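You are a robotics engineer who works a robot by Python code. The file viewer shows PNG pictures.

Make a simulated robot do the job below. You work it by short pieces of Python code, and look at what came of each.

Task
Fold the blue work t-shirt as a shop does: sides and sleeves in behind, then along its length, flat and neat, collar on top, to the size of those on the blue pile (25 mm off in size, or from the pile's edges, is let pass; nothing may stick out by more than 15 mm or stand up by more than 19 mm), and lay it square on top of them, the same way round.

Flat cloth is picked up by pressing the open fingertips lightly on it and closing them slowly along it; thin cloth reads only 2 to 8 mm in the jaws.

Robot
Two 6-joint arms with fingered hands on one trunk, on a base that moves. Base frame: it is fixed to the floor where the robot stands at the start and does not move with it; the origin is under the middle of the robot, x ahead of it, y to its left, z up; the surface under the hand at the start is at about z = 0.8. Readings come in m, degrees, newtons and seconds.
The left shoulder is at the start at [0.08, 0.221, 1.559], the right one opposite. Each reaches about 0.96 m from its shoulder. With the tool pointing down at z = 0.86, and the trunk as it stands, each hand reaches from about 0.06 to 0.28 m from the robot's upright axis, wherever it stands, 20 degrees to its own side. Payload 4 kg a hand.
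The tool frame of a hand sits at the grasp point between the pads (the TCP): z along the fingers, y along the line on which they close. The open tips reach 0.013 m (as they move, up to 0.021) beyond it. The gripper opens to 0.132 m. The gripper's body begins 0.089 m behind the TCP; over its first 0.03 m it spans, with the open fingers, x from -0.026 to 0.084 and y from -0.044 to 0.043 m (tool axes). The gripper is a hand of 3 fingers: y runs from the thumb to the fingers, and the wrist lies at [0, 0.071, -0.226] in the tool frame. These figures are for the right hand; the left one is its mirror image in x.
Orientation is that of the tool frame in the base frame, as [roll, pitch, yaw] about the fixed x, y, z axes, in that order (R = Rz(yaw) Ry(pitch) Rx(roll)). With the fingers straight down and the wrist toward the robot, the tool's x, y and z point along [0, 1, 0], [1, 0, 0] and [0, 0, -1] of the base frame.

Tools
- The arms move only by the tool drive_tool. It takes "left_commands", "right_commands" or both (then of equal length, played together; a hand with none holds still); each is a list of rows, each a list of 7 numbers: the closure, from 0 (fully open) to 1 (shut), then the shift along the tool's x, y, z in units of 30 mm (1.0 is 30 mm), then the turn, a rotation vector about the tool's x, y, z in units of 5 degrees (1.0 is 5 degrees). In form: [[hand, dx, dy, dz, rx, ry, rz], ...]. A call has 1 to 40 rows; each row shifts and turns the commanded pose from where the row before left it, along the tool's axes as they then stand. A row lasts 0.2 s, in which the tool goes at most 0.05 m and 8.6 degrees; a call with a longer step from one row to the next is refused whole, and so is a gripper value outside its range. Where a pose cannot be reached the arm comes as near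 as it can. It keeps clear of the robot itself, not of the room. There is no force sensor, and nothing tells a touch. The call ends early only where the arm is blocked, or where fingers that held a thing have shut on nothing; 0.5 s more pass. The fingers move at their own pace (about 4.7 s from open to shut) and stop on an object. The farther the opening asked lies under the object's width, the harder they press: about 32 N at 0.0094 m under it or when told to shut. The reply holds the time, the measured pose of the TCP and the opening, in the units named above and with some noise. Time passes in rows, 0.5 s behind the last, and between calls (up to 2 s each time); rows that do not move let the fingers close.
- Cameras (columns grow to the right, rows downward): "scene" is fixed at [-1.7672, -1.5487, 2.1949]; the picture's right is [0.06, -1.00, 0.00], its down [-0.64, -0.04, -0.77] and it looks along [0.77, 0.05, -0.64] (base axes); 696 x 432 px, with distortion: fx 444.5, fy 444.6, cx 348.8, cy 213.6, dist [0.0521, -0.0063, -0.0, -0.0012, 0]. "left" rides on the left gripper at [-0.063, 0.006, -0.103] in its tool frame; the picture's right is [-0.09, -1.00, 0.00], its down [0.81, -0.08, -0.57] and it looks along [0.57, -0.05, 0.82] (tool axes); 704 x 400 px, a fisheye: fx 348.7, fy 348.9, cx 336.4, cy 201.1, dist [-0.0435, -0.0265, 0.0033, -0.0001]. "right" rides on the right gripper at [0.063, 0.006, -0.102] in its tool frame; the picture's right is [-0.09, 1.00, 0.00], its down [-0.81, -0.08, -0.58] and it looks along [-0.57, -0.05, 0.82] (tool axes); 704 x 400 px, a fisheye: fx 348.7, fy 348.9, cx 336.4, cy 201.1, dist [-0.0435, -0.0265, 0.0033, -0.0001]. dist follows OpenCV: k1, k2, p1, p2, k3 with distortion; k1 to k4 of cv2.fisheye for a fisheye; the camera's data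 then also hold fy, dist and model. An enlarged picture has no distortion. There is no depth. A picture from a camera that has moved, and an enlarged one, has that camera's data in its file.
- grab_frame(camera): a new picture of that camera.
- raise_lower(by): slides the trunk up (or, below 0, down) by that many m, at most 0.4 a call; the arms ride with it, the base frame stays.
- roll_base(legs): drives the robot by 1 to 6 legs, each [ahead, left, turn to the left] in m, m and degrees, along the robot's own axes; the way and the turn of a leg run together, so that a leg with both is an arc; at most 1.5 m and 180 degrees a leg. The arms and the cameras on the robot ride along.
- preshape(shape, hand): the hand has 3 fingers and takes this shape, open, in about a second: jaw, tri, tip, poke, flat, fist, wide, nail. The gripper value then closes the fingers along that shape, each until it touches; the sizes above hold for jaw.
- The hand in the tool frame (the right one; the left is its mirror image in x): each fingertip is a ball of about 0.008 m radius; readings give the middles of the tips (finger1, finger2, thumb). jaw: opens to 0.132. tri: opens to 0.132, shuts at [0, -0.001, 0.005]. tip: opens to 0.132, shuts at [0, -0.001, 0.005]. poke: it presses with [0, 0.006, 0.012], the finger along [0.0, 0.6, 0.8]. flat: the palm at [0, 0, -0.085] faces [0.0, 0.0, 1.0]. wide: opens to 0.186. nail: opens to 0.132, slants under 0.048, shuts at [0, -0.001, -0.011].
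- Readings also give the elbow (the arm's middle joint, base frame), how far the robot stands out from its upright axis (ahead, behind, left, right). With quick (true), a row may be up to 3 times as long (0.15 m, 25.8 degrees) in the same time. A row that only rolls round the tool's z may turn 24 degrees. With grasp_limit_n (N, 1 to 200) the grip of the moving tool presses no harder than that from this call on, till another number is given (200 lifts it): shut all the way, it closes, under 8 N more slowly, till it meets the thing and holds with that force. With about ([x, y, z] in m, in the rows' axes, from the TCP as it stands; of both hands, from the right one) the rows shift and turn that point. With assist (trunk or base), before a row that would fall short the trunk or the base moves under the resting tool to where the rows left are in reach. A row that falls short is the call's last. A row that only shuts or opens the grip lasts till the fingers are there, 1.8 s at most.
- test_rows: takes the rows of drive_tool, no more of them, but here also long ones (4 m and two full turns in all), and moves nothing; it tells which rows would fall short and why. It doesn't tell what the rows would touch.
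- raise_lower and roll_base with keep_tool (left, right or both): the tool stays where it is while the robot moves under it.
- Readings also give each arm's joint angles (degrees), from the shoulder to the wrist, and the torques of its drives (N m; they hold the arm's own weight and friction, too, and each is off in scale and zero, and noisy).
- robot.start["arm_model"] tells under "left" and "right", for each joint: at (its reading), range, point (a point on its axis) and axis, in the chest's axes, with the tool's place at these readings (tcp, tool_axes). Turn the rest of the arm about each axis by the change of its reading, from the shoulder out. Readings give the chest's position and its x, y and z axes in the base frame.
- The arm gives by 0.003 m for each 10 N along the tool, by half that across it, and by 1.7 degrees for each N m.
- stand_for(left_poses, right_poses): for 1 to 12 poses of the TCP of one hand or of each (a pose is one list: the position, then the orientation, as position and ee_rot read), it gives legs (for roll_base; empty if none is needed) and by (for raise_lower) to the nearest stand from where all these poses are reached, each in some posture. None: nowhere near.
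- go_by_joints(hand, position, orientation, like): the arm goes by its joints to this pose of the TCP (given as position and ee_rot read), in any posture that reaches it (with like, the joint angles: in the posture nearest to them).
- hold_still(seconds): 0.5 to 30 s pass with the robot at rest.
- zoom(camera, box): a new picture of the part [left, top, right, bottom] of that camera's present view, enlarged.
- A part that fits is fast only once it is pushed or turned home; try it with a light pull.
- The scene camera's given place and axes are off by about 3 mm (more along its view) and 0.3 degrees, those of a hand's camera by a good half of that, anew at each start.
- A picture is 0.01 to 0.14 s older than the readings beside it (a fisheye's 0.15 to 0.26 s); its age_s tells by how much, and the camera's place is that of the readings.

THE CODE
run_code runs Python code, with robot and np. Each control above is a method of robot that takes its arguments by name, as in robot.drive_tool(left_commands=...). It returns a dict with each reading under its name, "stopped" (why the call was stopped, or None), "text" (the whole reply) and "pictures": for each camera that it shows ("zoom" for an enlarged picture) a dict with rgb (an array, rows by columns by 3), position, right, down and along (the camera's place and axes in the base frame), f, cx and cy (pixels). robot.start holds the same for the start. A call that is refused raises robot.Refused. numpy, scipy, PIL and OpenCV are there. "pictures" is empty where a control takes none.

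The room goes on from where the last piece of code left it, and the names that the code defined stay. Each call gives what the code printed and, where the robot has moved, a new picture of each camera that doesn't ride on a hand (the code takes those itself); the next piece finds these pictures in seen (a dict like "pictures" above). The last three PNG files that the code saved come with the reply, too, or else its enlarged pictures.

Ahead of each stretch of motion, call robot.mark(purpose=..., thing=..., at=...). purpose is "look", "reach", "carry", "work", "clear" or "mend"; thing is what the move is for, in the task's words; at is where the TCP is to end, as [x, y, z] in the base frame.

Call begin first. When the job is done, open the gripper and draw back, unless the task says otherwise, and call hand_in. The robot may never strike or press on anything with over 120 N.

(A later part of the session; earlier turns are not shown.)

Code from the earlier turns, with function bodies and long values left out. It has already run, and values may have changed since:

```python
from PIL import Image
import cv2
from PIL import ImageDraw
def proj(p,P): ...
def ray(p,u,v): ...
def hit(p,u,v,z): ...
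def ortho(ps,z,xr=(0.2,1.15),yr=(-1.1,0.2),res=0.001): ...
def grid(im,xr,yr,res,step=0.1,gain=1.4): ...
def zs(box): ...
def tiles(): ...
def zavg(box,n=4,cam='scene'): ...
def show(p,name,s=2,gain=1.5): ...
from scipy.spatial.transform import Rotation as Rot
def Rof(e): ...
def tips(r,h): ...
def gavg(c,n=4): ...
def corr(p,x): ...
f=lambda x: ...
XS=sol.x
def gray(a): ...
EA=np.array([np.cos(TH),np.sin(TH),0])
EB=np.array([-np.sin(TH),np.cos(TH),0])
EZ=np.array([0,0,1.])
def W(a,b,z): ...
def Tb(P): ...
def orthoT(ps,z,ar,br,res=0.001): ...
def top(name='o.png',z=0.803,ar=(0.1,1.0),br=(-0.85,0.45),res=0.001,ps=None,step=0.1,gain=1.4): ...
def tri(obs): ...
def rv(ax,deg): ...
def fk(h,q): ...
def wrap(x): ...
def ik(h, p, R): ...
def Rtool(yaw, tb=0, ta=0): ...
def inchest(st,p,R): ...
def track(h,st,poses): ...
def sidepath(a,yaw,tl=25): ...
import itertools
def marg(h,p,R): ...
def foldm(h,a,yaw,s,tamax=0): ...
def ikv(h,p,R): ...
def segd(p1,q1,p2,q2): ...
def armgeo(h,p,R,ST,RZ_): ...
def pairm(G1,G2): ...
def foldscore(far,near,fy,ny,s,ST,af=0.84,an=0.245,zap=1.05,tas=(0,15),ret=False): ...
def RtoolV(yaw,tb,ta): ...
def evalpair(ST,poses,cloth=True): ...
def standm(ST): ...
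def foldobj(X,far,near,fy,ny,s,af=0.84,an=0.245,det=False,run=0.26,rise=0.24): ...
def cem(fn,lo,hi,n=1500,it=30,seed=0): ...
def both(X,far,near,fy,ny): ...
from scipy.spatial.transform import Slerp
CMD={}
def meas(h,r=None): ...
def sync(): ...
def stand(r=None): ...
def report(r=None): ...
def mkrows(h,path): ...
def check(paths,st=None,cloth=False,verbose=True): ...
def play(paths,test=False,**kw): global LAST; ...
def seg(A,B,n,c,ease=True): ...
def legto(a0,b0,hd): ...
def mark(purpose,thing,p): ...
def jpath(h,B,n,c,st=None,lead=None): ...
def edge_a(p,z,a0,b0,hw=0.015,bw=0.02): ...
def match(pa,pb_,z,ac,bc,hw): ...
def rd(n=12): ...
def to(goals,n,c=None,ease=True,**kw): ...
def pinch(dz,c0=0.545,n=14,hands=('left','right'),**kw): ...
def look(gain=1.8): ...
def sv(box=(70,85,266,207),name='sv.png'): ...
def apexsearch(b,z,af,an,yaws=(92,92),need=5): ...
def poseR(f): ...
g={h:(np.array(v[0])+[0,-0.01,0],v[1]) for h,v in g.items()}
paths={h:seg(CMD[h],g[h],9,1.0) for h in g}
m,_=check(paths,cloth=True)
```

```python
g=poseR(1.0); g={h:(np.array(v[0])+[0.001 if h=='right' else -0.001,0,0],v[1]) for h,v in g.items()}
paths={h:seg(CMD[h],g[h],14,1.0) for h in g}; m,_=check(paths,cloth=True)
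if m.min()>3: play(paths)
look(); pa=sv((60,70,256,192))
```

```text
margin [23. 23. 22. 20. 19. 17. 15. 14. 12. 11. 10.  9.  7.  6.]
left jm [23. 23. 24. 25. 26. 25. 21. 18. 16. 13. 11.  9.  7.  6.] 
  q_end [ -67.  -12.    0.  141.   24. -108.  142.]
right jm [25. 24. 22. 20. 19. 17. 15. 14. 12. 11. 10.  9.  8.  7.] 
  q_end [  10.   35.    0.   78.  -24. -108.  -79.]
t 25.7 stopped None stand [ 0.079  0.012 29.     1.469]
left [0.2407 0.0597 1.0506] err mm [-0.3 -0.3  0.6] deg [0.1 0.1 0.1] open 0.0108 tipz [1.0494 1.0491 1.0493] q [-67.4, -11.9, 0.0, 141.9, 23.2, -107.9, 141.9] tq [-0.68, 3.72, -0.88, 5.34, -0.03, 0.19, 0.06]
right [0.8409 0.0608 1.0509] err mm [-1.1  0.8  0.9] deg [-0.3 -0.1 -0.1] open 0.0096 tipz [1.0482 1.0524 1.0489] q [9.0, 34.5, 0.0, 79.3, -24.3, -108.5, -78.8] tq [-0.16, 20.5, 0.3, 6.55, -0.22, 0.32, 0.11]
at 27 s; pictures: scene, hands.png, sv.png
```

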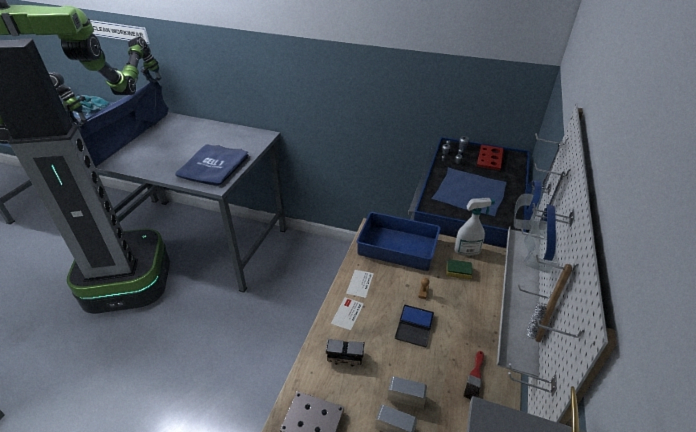

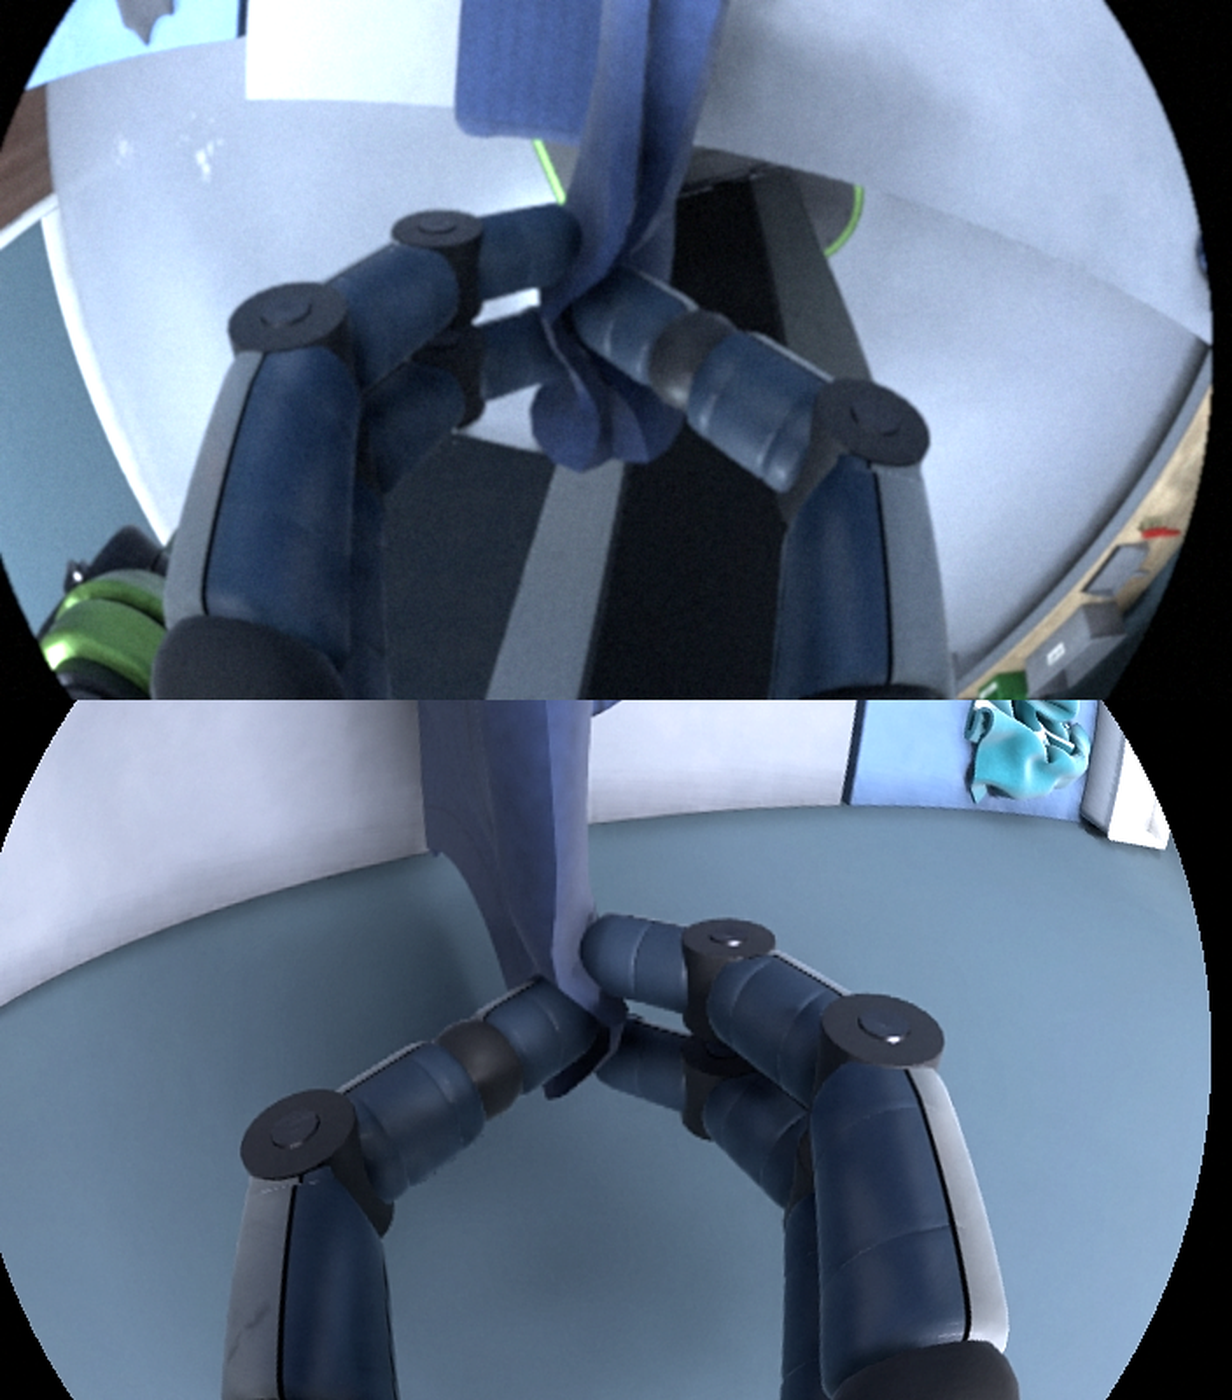

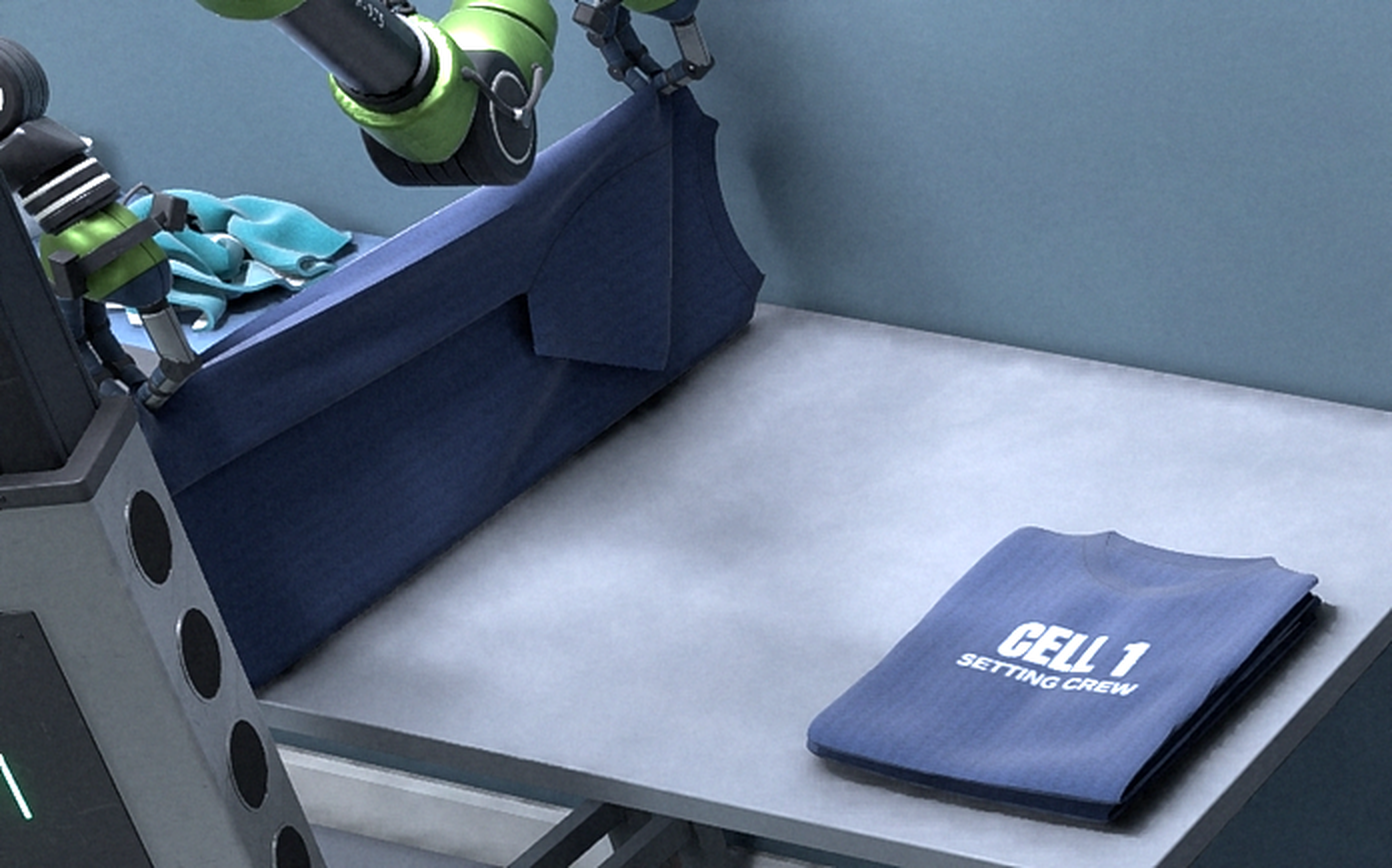

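```python
def side(ps,b,ar,zr,name,res=0.001,gain=2.2):
    zs_=np.arange(zr[1],zr[0],-res); as_=np.arange(ar[0],ar[1],res); Z,A=np.meshgrid(zs_,as_,indexing='ij'); P=A[...,None]*EA+b*EB+Z[...,None]*EZ
    uv=proj(ps,P).astype(np.float32); im=cv2.remap(ps['rgb'],uv[...,0],uv[...,1],cv2.INTER_LINEAR)
    I=Image.fromarray(np.clip(im*gain,0,255).astype(np.uint8)); d=ImageDraw.Draw(I,'RGBA')
    for z in np.arange(np.ceil(zr[0]/.05)*.05,zr[1],.05): v=(zr[1]-z)/res; d.line([(0,v),(I.width,v)],fill=(255,255,0,70)); d.text((2,v),'%.2f'%z,fill='yellow')
    for a in np.arange(np.ceil(ar[0]/.1)*.1,ar[1],.1): u=(a-ar[0])/res; d.line([(u,0),(u,I.height)],fill=(255,255,0,70)); d.text((u+2,2),'%.2f'%a,fill='yellow')
    I.save(name)
side(pa,0.055,(0.15,0.95),(0.75,1.12),'side.png',0.0007)
def poly(h,keys,n,c):
    # keys: list of (p,R); even spacing with eased ends
    keys=[CMD[h]]+[(np.array(k[0],float),k[1]) for k in keys]; L=np.r_[0,np.cumsum([max(np.linalg.norm(keys[i+1][0]-keys[i][0]),1e-3) for i in range(len(keys)-1)])]; L/=L[-1]
    sl=Slerp(L,Rot.from_matrix([k[1] for k in keys])); P=np.array([k[0] for k in keys]); out=[]
    for i in range(1,n+1):
        t=i/n; t=min(1,0.4*t+0.6*t*t*(3-2*t)); out.append((np.array([np.interp(t,L,P[:,j]) for j in range(3)]),sl(t).as_matrix(),c))
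    return out
def kR(b,z,tbf,tbn,ta): return {'right':([0.842,b,z],Rtool(92,tbf,ta)),'left':([0.241,b,z],Rtool(92,tbn,0))}
ks=[kR(0.01,1.0,20,12,8),kR(-0.16,0.85,28,28,3),kR(-0.185,0.835,31,31,2),kR(-0.205,0.83,32,32,2)]
paths={h:poly(h,[k[h] for k in ks],26,1.0) for h in CMD}; m,_=check(paths,cloth=True); r=play(paths,test=True)
```

```text
margin [ 7.  8.  9. 10. 11. 12. 13. 15. 16. 18. 20. 21. 20. 18. 17. 16. 15. 14. 13. 12. 12. 11. 10. 10.  9.  9.]
left jm [ 7.  8.  9. 11. 13. 15. 17. 18. 20. 21. 22. 21. 20. 18. 17. 16. 15. 14. 13. 12. 12. 11. 10. 10.  9.  9.] 
  q_end [-98.  29.   0.  50.   2. -71. 160.]
right jm [ 8.  8.  9. 10. 11. 12. 13. 15. 16. 18. 20. 22. 24. 26. 28. 30. 32. 34. 37. 39. 41. 37. 31. 27. 24. 21.] 
  q_end [  41.   44.    0.   23.   -8.  -62. -100.]
every row is in reach
left fingertips at the last pose, as now bent (base frame): [[0.194, -0.254, 0.833], [0.17, -0.249, 0.832], [0.179, -0.265, 0.827]]
right fingertips at the last pose, as now bent (base frame): [[0.75, -0.405, 0.832], [0.774, -0.41, 0.833], [0.759, -0.42, 0.828]]
at 27 s; pictures: scene, side.png
```

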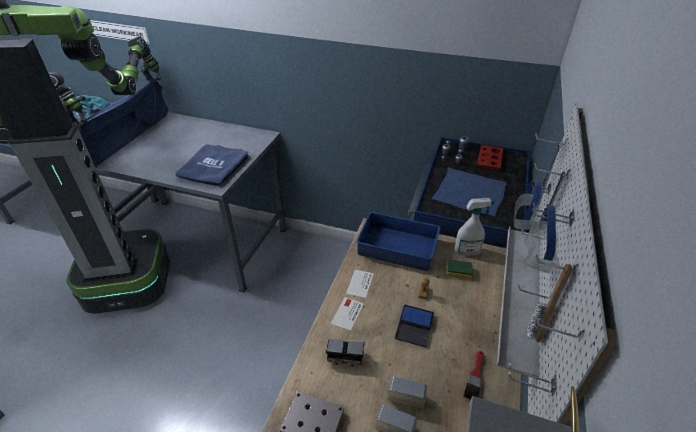

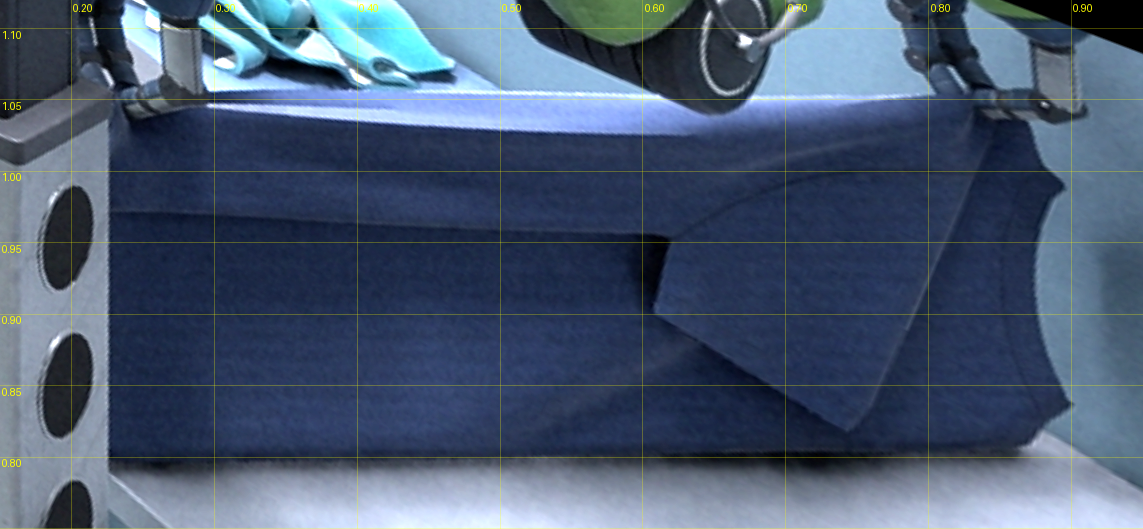

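```python
mark('work','blue work t-shirt',[0.842,-0.205,0.83])
play(paths)
look(); sv(); show(zavg([100,145,180,195],4),'hem.png',2,2.0)
```

```text
t 32.3 stopped None stand [ 0.079  0.012 29.     1.469]
left [ 0.241  -0.2052  0.8301] err mm [-0.  -0.2  0.1] deg [0.1 0.3 0. ] open 0.0103 tipz [0.8314 0.8316 0.8266] q [-98.0, 28.3, 0.0, 51.6, 1.9, -72.0, 160.2] tq [-1.3, 17.62, -0.63, 5.6, -0.05, 0.16, -0.02]
right [ 0.8412 -0.2051  0.8303] err mm [-0.8 -0.1  0.3] deg [-0.3 -0.1 -0.2] open 0.0091 tipz [0.8309 0.8317 0.8272] q [40.6, 40.3, 0.0, 30.9, -8.2, -66.4, -100.0] tq [0.75, 21.01, 0.97, 5.85, -0.11, 0.22, 0.15]
at 34 s; pictures: scene, hands.png, sv.png, hem.png
```

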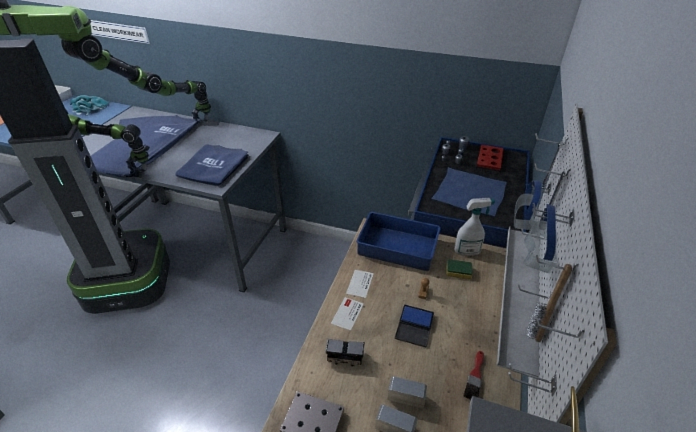

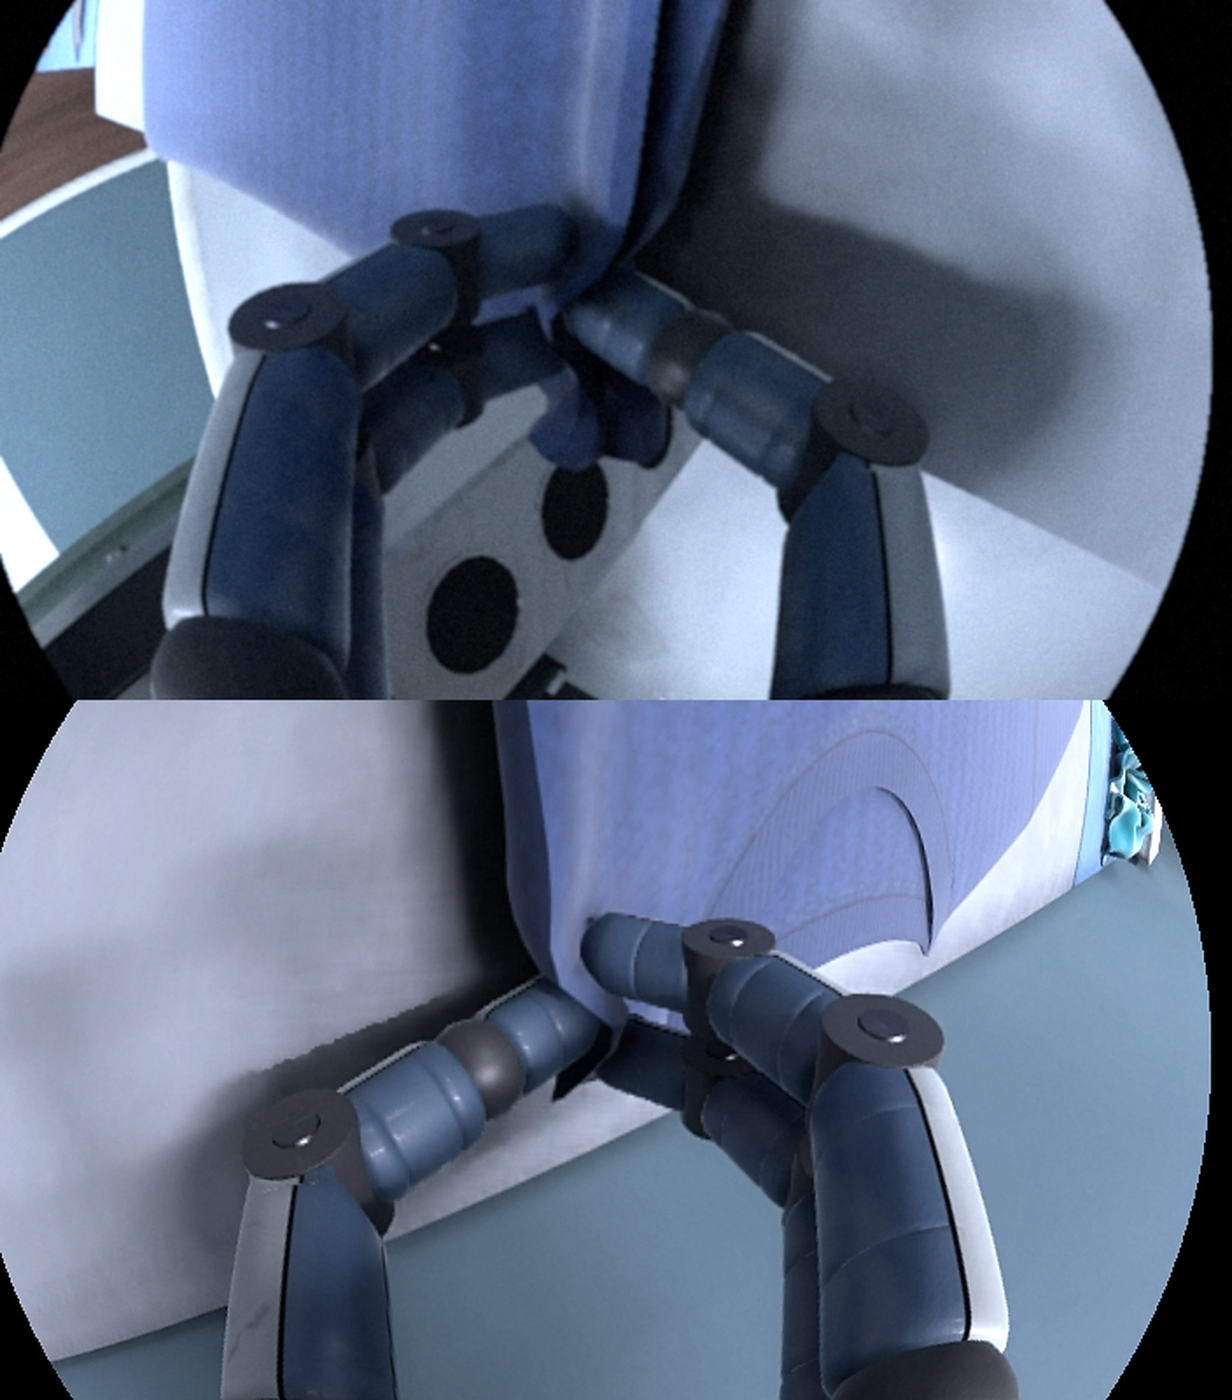

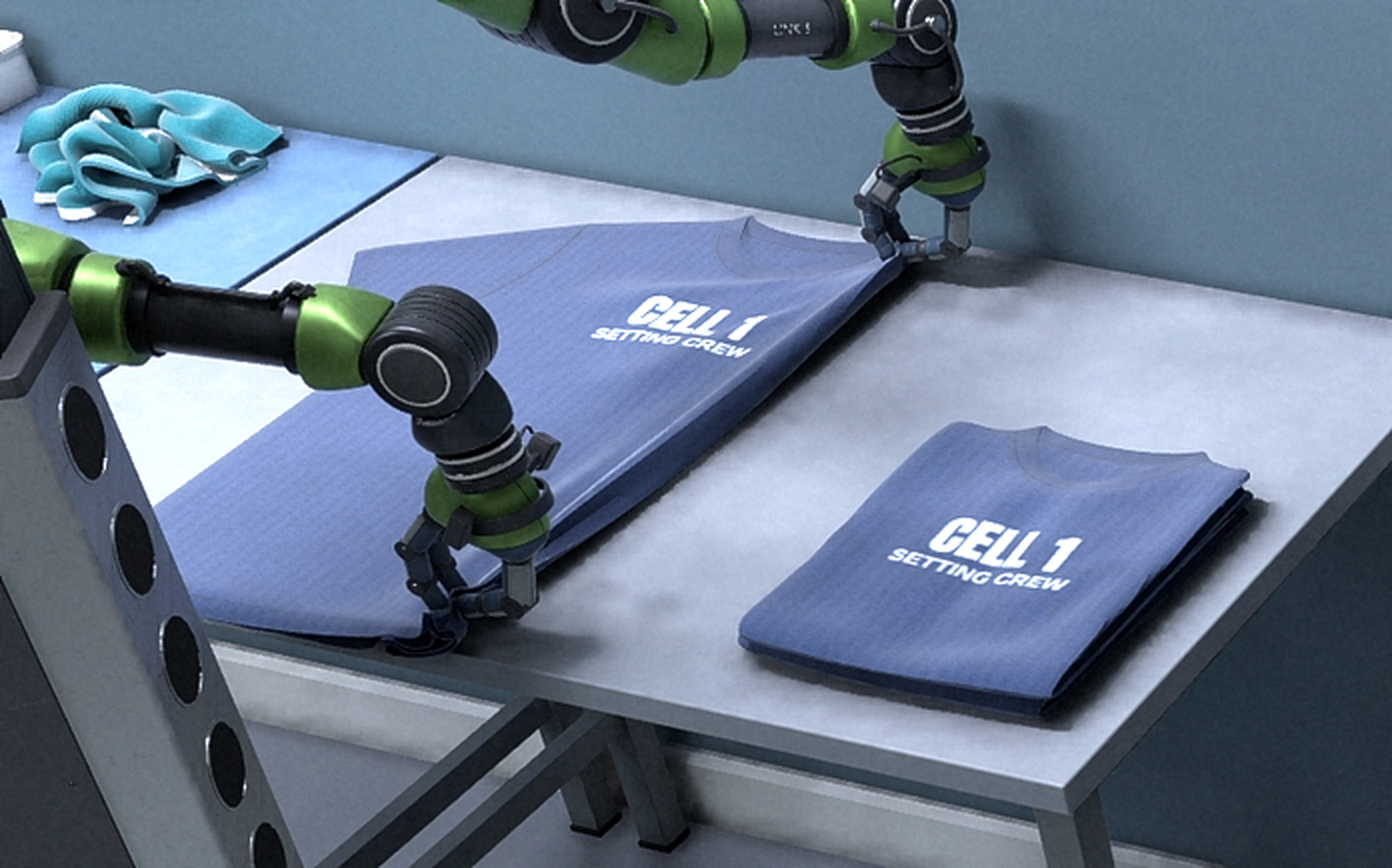

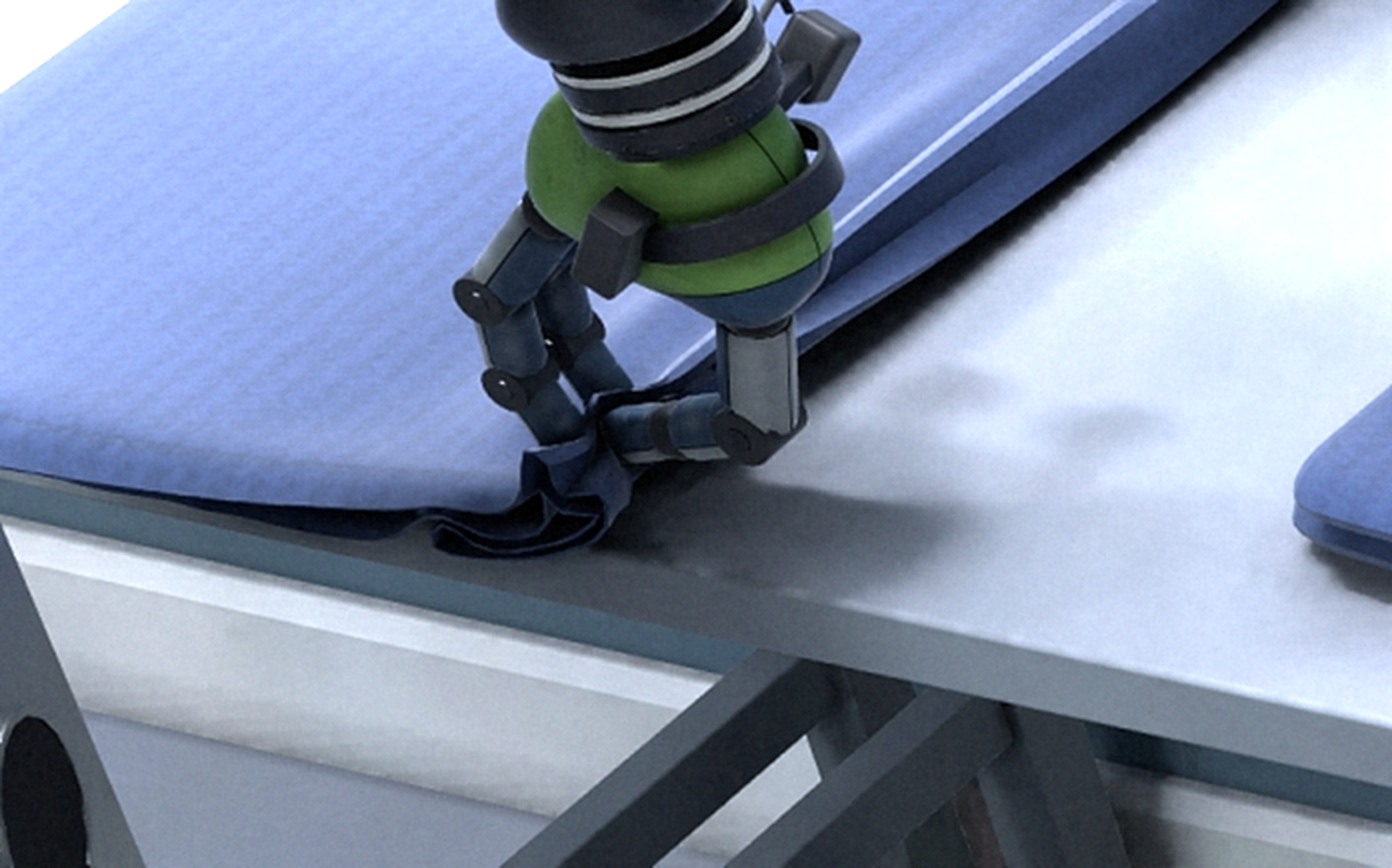

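```python
mark('clear','blue work t-shirt',[0.835,-0.225,0.90])
paths={}
for h in CMD:
    p,R=CMD[h]; da=-0.002 if h=='right' else 0.002
    p1=p+[da,0,0]; pa_=[(p1,R,0.72)]*5
    ta=2 if h=='right' else 0
    old=CMD[h]; CMD[h]=(p1,R)
    pa_+=poly(h,[(p1+[0,-0.022,0.012],Rtool(92,30,ta)),(p1+[0,-0.028,0.035],Rtool(92,22,ta)),(p1+[0,-0.02,0.085],Rtool(92,10,ta))],9,0.66); CMD[h]=old
    paths[h]=pa_
m,_=check(paths)
if m.min()>2: play(paths)
look(); sv(); T1=top()
```

```text
margin [ 9.  9.  9.  9.  9.  9.  9.  9. 10. 10. 11. 11. 12. 12.]
left jm [ 9.  9.  9.  9.  9.  9.  9.  9. 10. 10. 11. 11. 12. 12.] 
  q_end [-95.  16.   0.  86.  11. -74. 157.]
right jm [23. 23. 23. 23. 23. 25. 28. 32. 41. 37. 34. 32. 30. 28.] 
  q_end [ 34.  32.   0.  60. -30. -87. -96.]
t 37.7 stopped None stand [ 0.079  0.012 29.     1.469]
left [ 0.2429 -0.2251  0.9153] err mm [-0.1 -0.1  0.3] deg [-0.1  0.1  0. ] open 0.0449 tipz [0.9157 0.9162 0.906 ] q [-94.8, 15.2, 0.0, 86.7, 11.1, -73.8, 157.2] tq [-0.14, 14.02, -0.19, 6.11, -0.23, 0.42, -0.15]
right [ 0.8393 -0.2247  0.9157] err mm [-0.7  0.3  0.7] deg [-0.  -0.1  0. ] open 0.0451 tipz [0.9156 0.916  0.9065] q [33.9, 31.3, 0.0, 62.2, -29.7, -87.5, -96.5] tq [-0.57, 19.04, 1.26, 6.18, -0.3, -0.14, 0.02]
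at 38 s; pictures: scene, hands.png, sv.png, o.png
```

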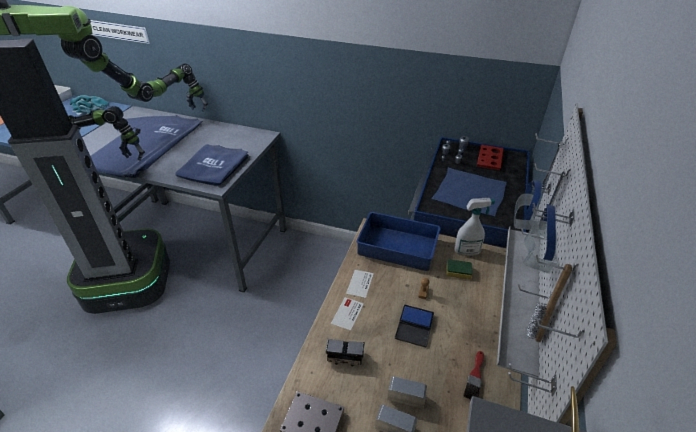

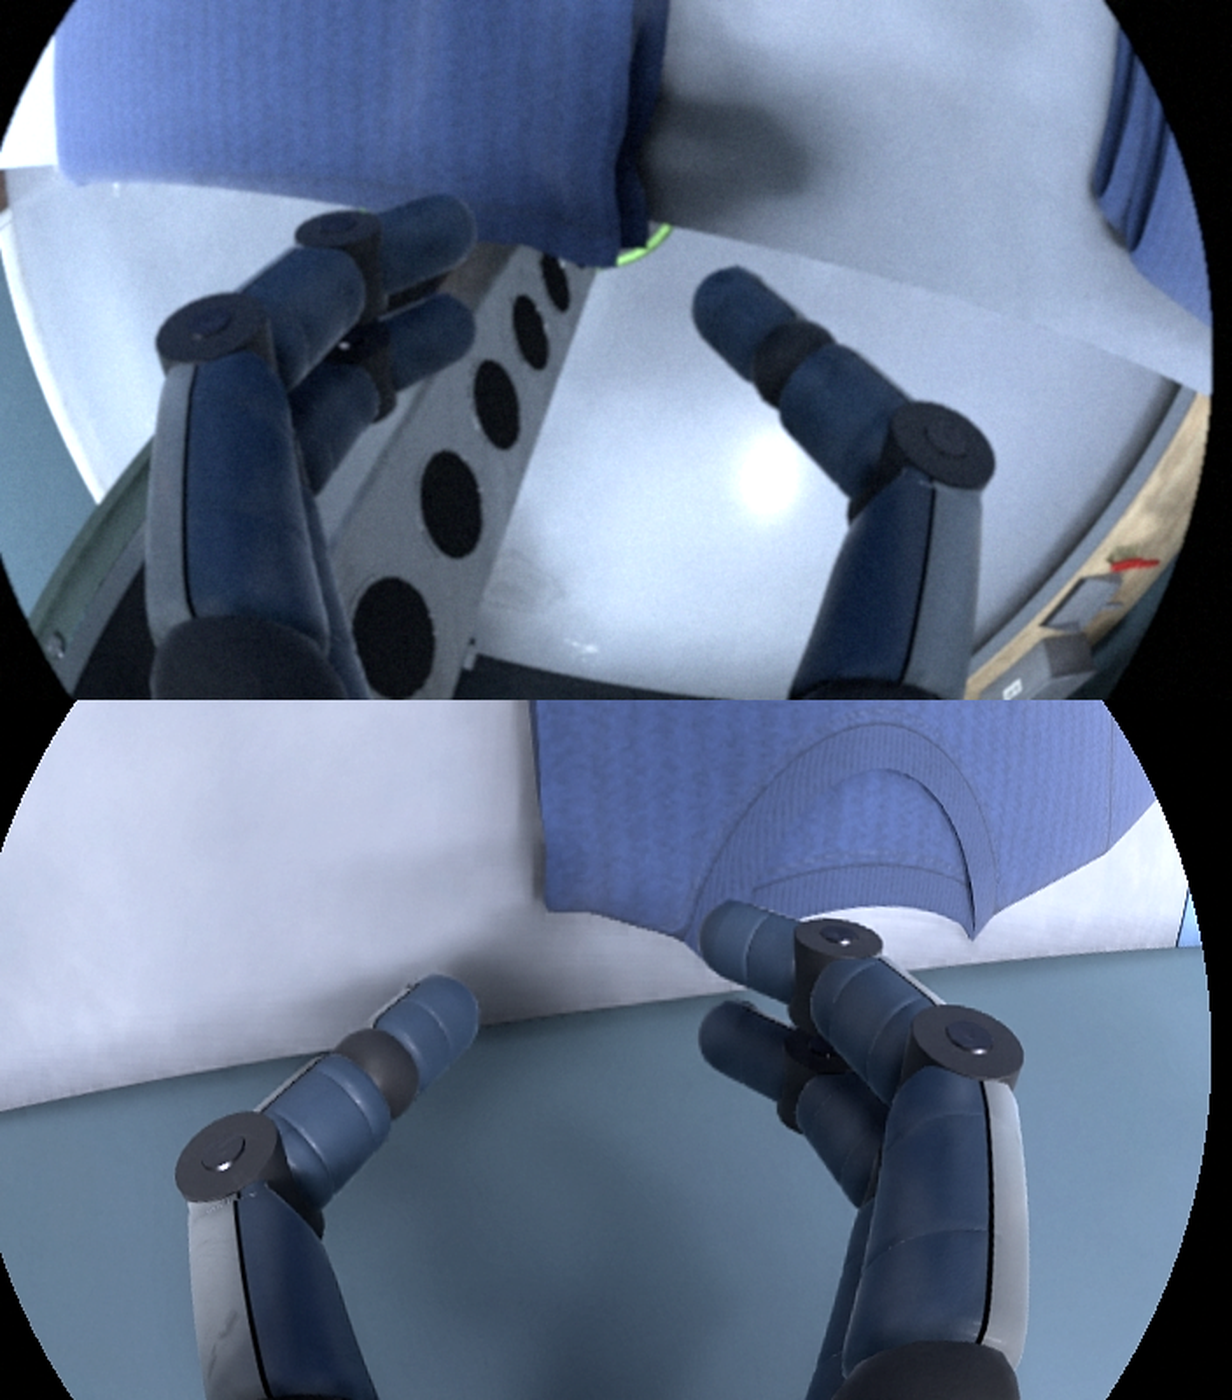

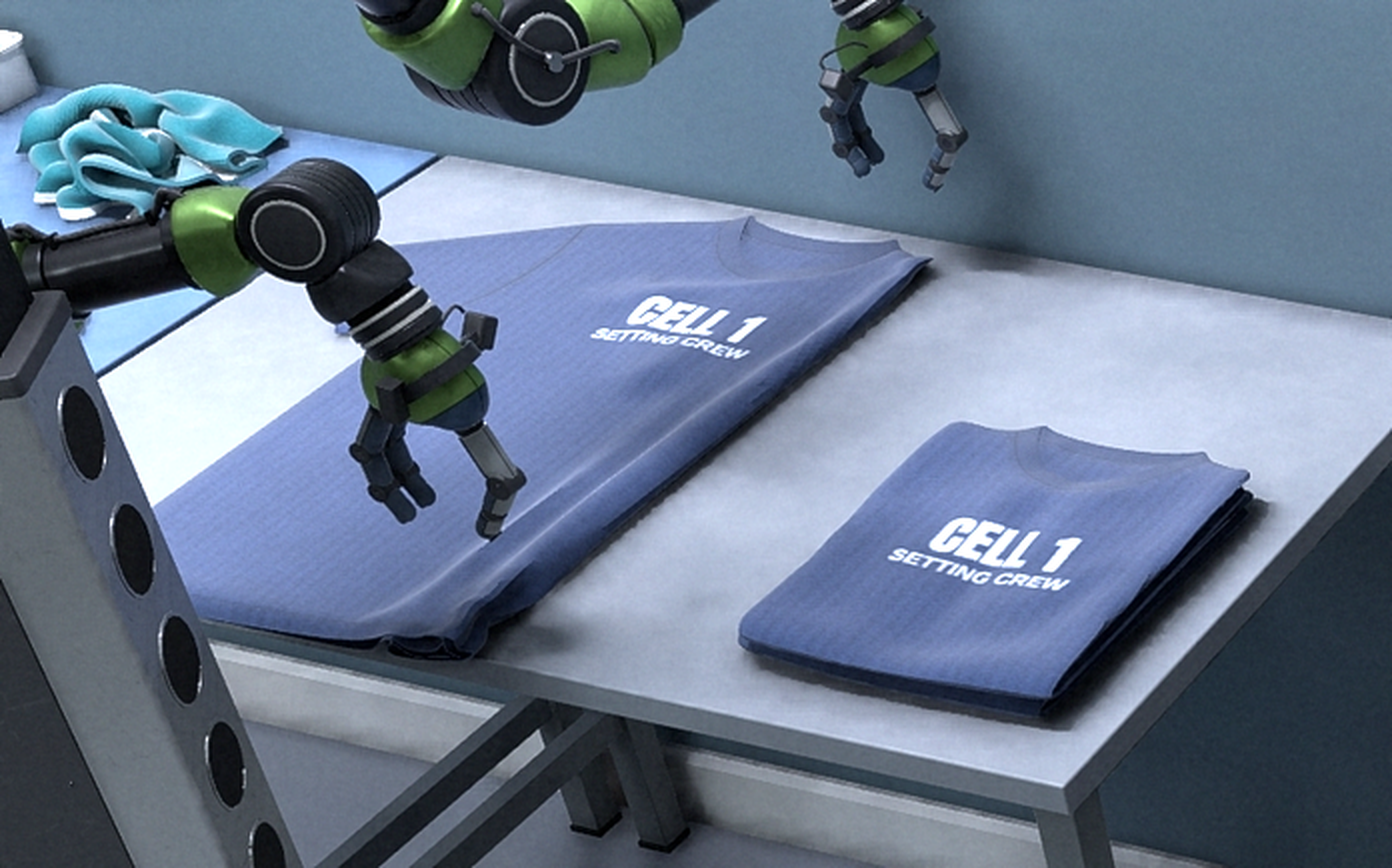

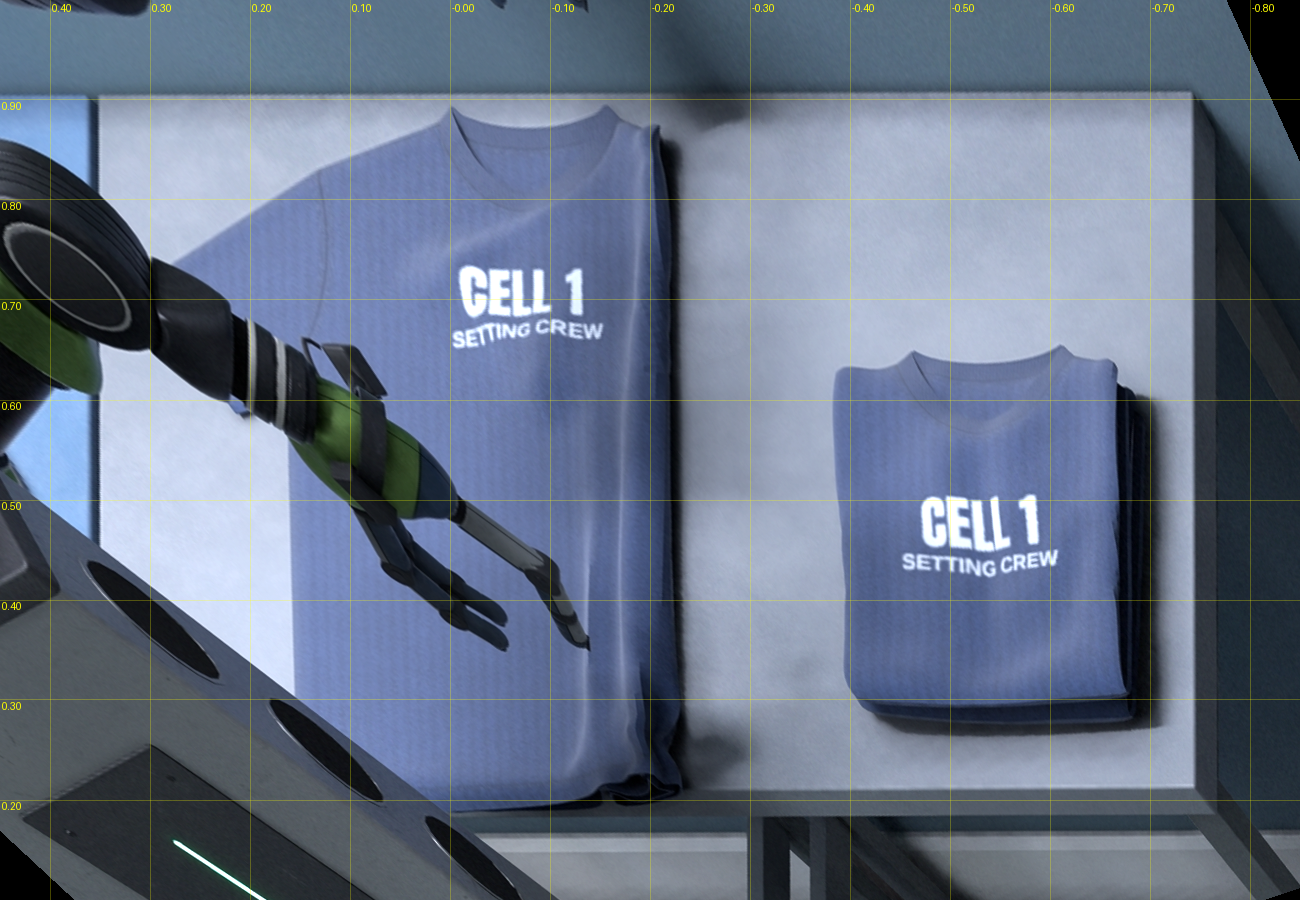

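```python
ph={h:gavg(h,4) for h in CMD}
ph1=corr(zavg([112,152,164,184],6),XS); show(ph1,'hem.png',2,2.0)
top('o2.png',z=0.808,ar=(0.15,0.42),br=(-0.32,0.22),res=0.0005,ps=[ph['left']],step=0.05,gain=2)
top('o3.png',z=0.808,ar=(0.7,0.95),br=(-0.32,0.22),res=0.0005,ps=[ph['right']],step=0.05,gain=1.6)
```

```text
at 38 s; pictures: hem.png, o2.png, o3.png
```

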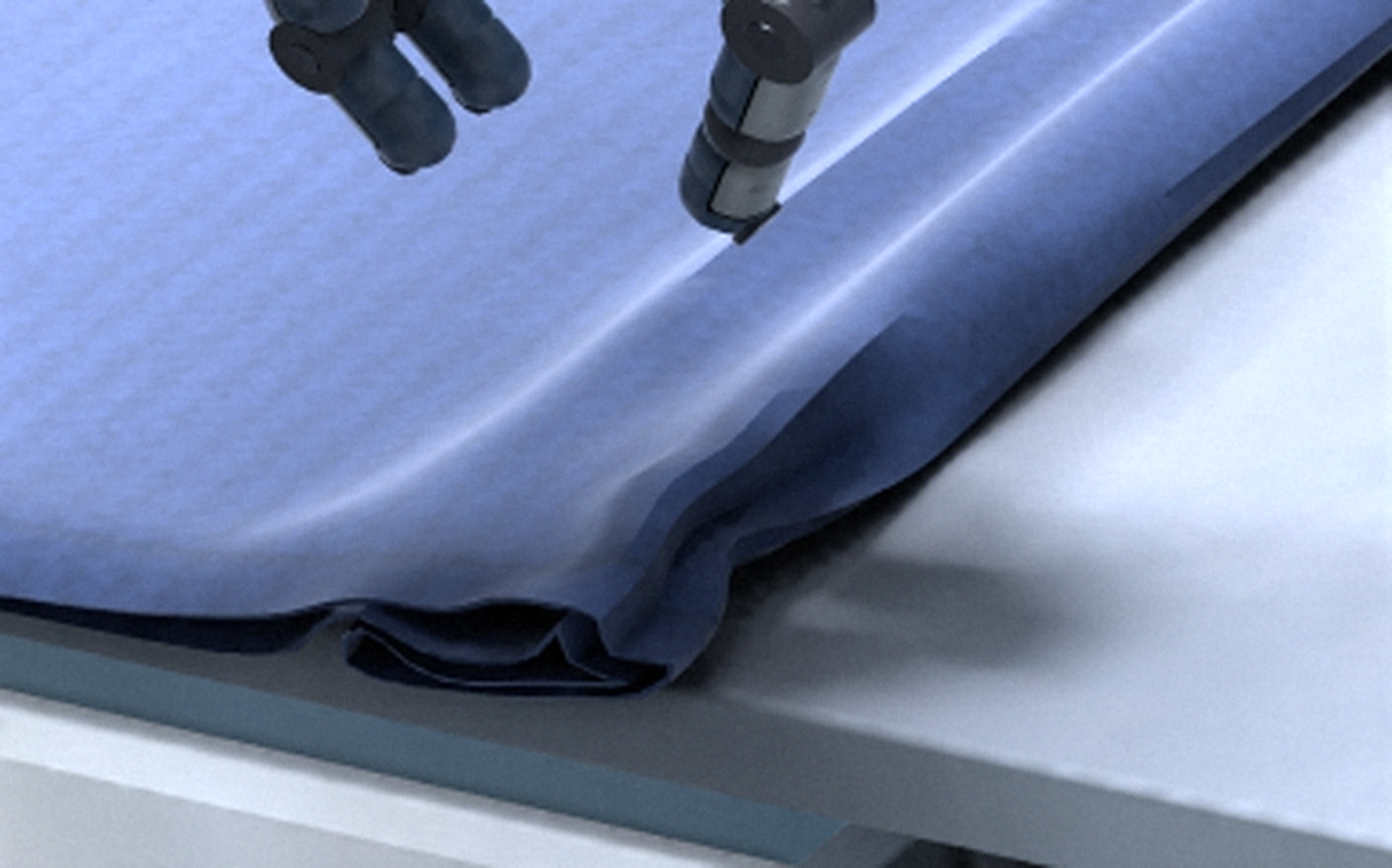

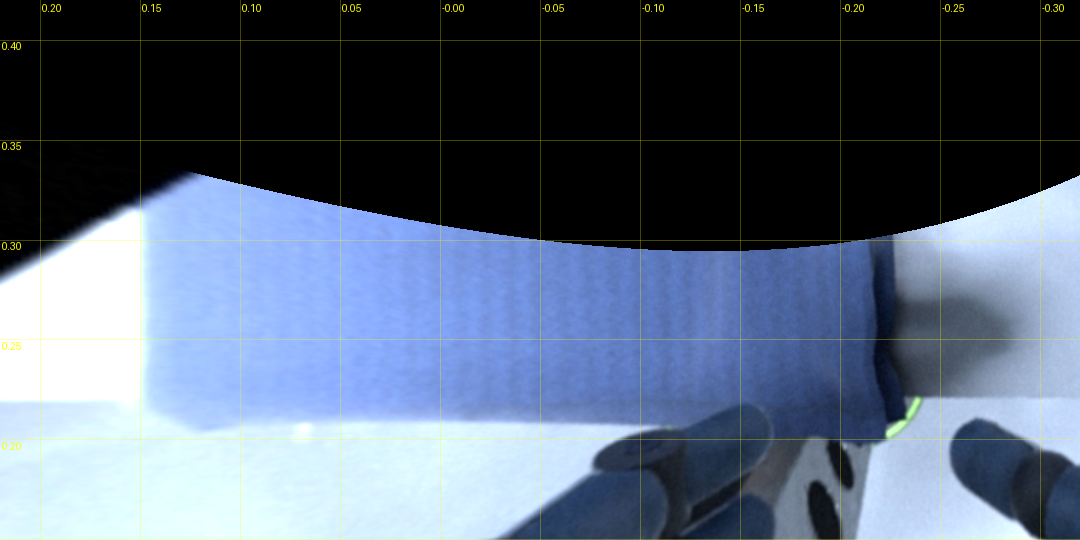

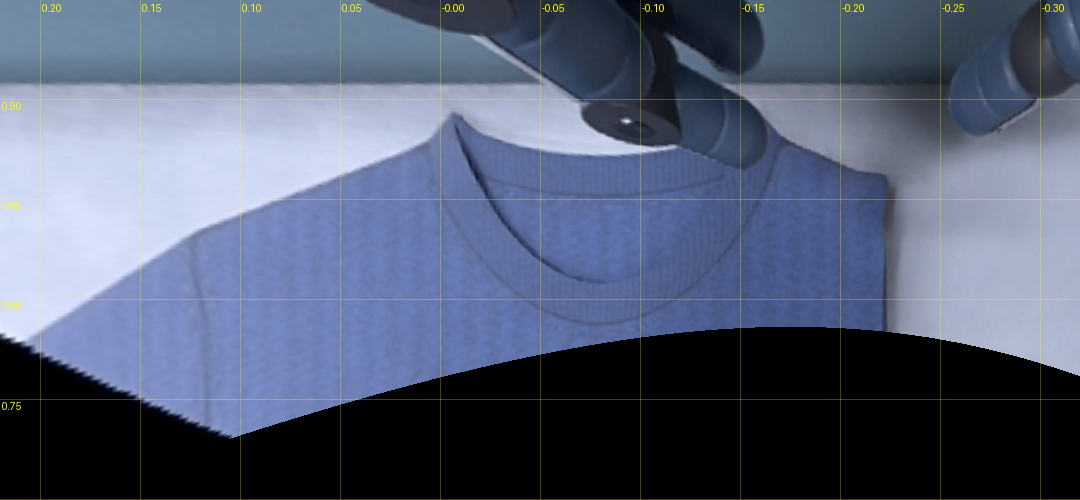

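```python
def objL(X,det=False):
    ST=X[:,:4]; n=len(X); ms=[standm(ST)]; Gs=[]
    for b,z,f,e,tf in [(0.057,0.8125,0,0,0),(0.03,0.8125,0,0,0),(-0.09,0.93,0.5,0,.5),(-0.208,1.056,1,0,1),(-0.09,0.93,0.5,0.5,.5),(0.037,0.83,0,1,0),(0.062,0.85,0,0.9,0)]:
        m,G=evalpair(ST,{'right':(np.tile([0.835,b,z],(n,1)),RtoolV(90+X[:,8],X[:,4]*f-30*e,1.5+X[:,5]*tf)),'left':(np.tile([0.243,b,z],(n,1)),RtoolV(90+X[:,9],X[:,6]*f-30*e,X[:,7]*tf))})
        ms.append(m); Gs.append(G)
    if det: return ms,Gs
    return np.minimum(np.min(ms,0),9)-0.03*(np.abs(X[:,4])+np.abs(X[:,6]))-0.1*(np.abs(X[:,5])+np.abs(X[:,7])+np.abs(X[:,8])+np.abs(X[:,9]))-0.01*np.abs(X[:,2]-29)
for seed in (0,1):
    x,f_=cem(objL,[-0.15,-0.6,-10,1.15,-35,0,-35,-10,-6,-6],[0.24,0.4,100,1.58,35,12,35,10,6,6],n=800,it=45,seed=seed); ms,Gs=objL(x[None],True); print(x.round(3),round(f_,1),np.round(np.ravel(ms),1))
for G in Gs: print({h:(G[h]['q'][0].round(0),G[h]['cl'].round(3)) for h in G})
```

```text
[  0.055   0.037  58.443   1.405  -1.697   0.067 -24.243  -0.011   0.013  -0.017] 7.9 [ 9.4 20.3 21.4 13.6  9.1 14.4 14.4 11.2]
[  0.059   0.026  60.087   1.41   -2.102   0.066 -22.921  -0.016   0.197  -0.061] 7.9 [11.5 20.4 21.5 13.6  9.  14.3 11.5 11.2]
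{'right': (array([ 45.,  30.,   0.,  55., -39., -95., -75.]), array([0.124])), 'left': (array([-73.,  -6.,   0., 103.,  39., -87., 105.]), array([0.11]))}
{'right': (array([ 48.,  28.,   0.,  58., -39., -94., -78.]), array([0.124])), 'left': (array([-77.,  -5.,   0., 102.,  38., -85., 108.]), array([0.101]))}
{'right': (array([  60.,   26.,    0.,   81.,  -42., -101., -100.]), array([0.124])), 'left': (array([-88.,   2.,   0., 111.,  44., -85., 126.]), array([0.073]))}
{'right': (array([  72.,   34.,    0.,   89.,  -43., -106., -120.]), array([0.124])), 'left': (array([-98.,  14.,   0., 113.,  45., -81., 141.]), array([0.03]))}
{'right': (array([  54.,   26.,    0.,   76.,  -57., -101.,  -96.]), array([0.124])), 'left': (array([-82.,  -2.,   0., 110.,  61., -79., 115.]), array([0.079]))}
{'right': (array([ 37.,  48.,   0.,  14., -62., -98., -54.]), array([0.124])), 'left': (array([-59.,  -7.,   0.,  96.,  70., -91.,  89.]), array([0.124]))}
{'right': (array([  36.,   41.,    0.,   32.,  -60., -104.,  -64.]), array([0.124])), 'left': (array([-56.,  -7.,   0., 101.,  67., -95.,  92.]), array([0.124]))}
at 38 s; pictures: none, as the robot has not moved
```

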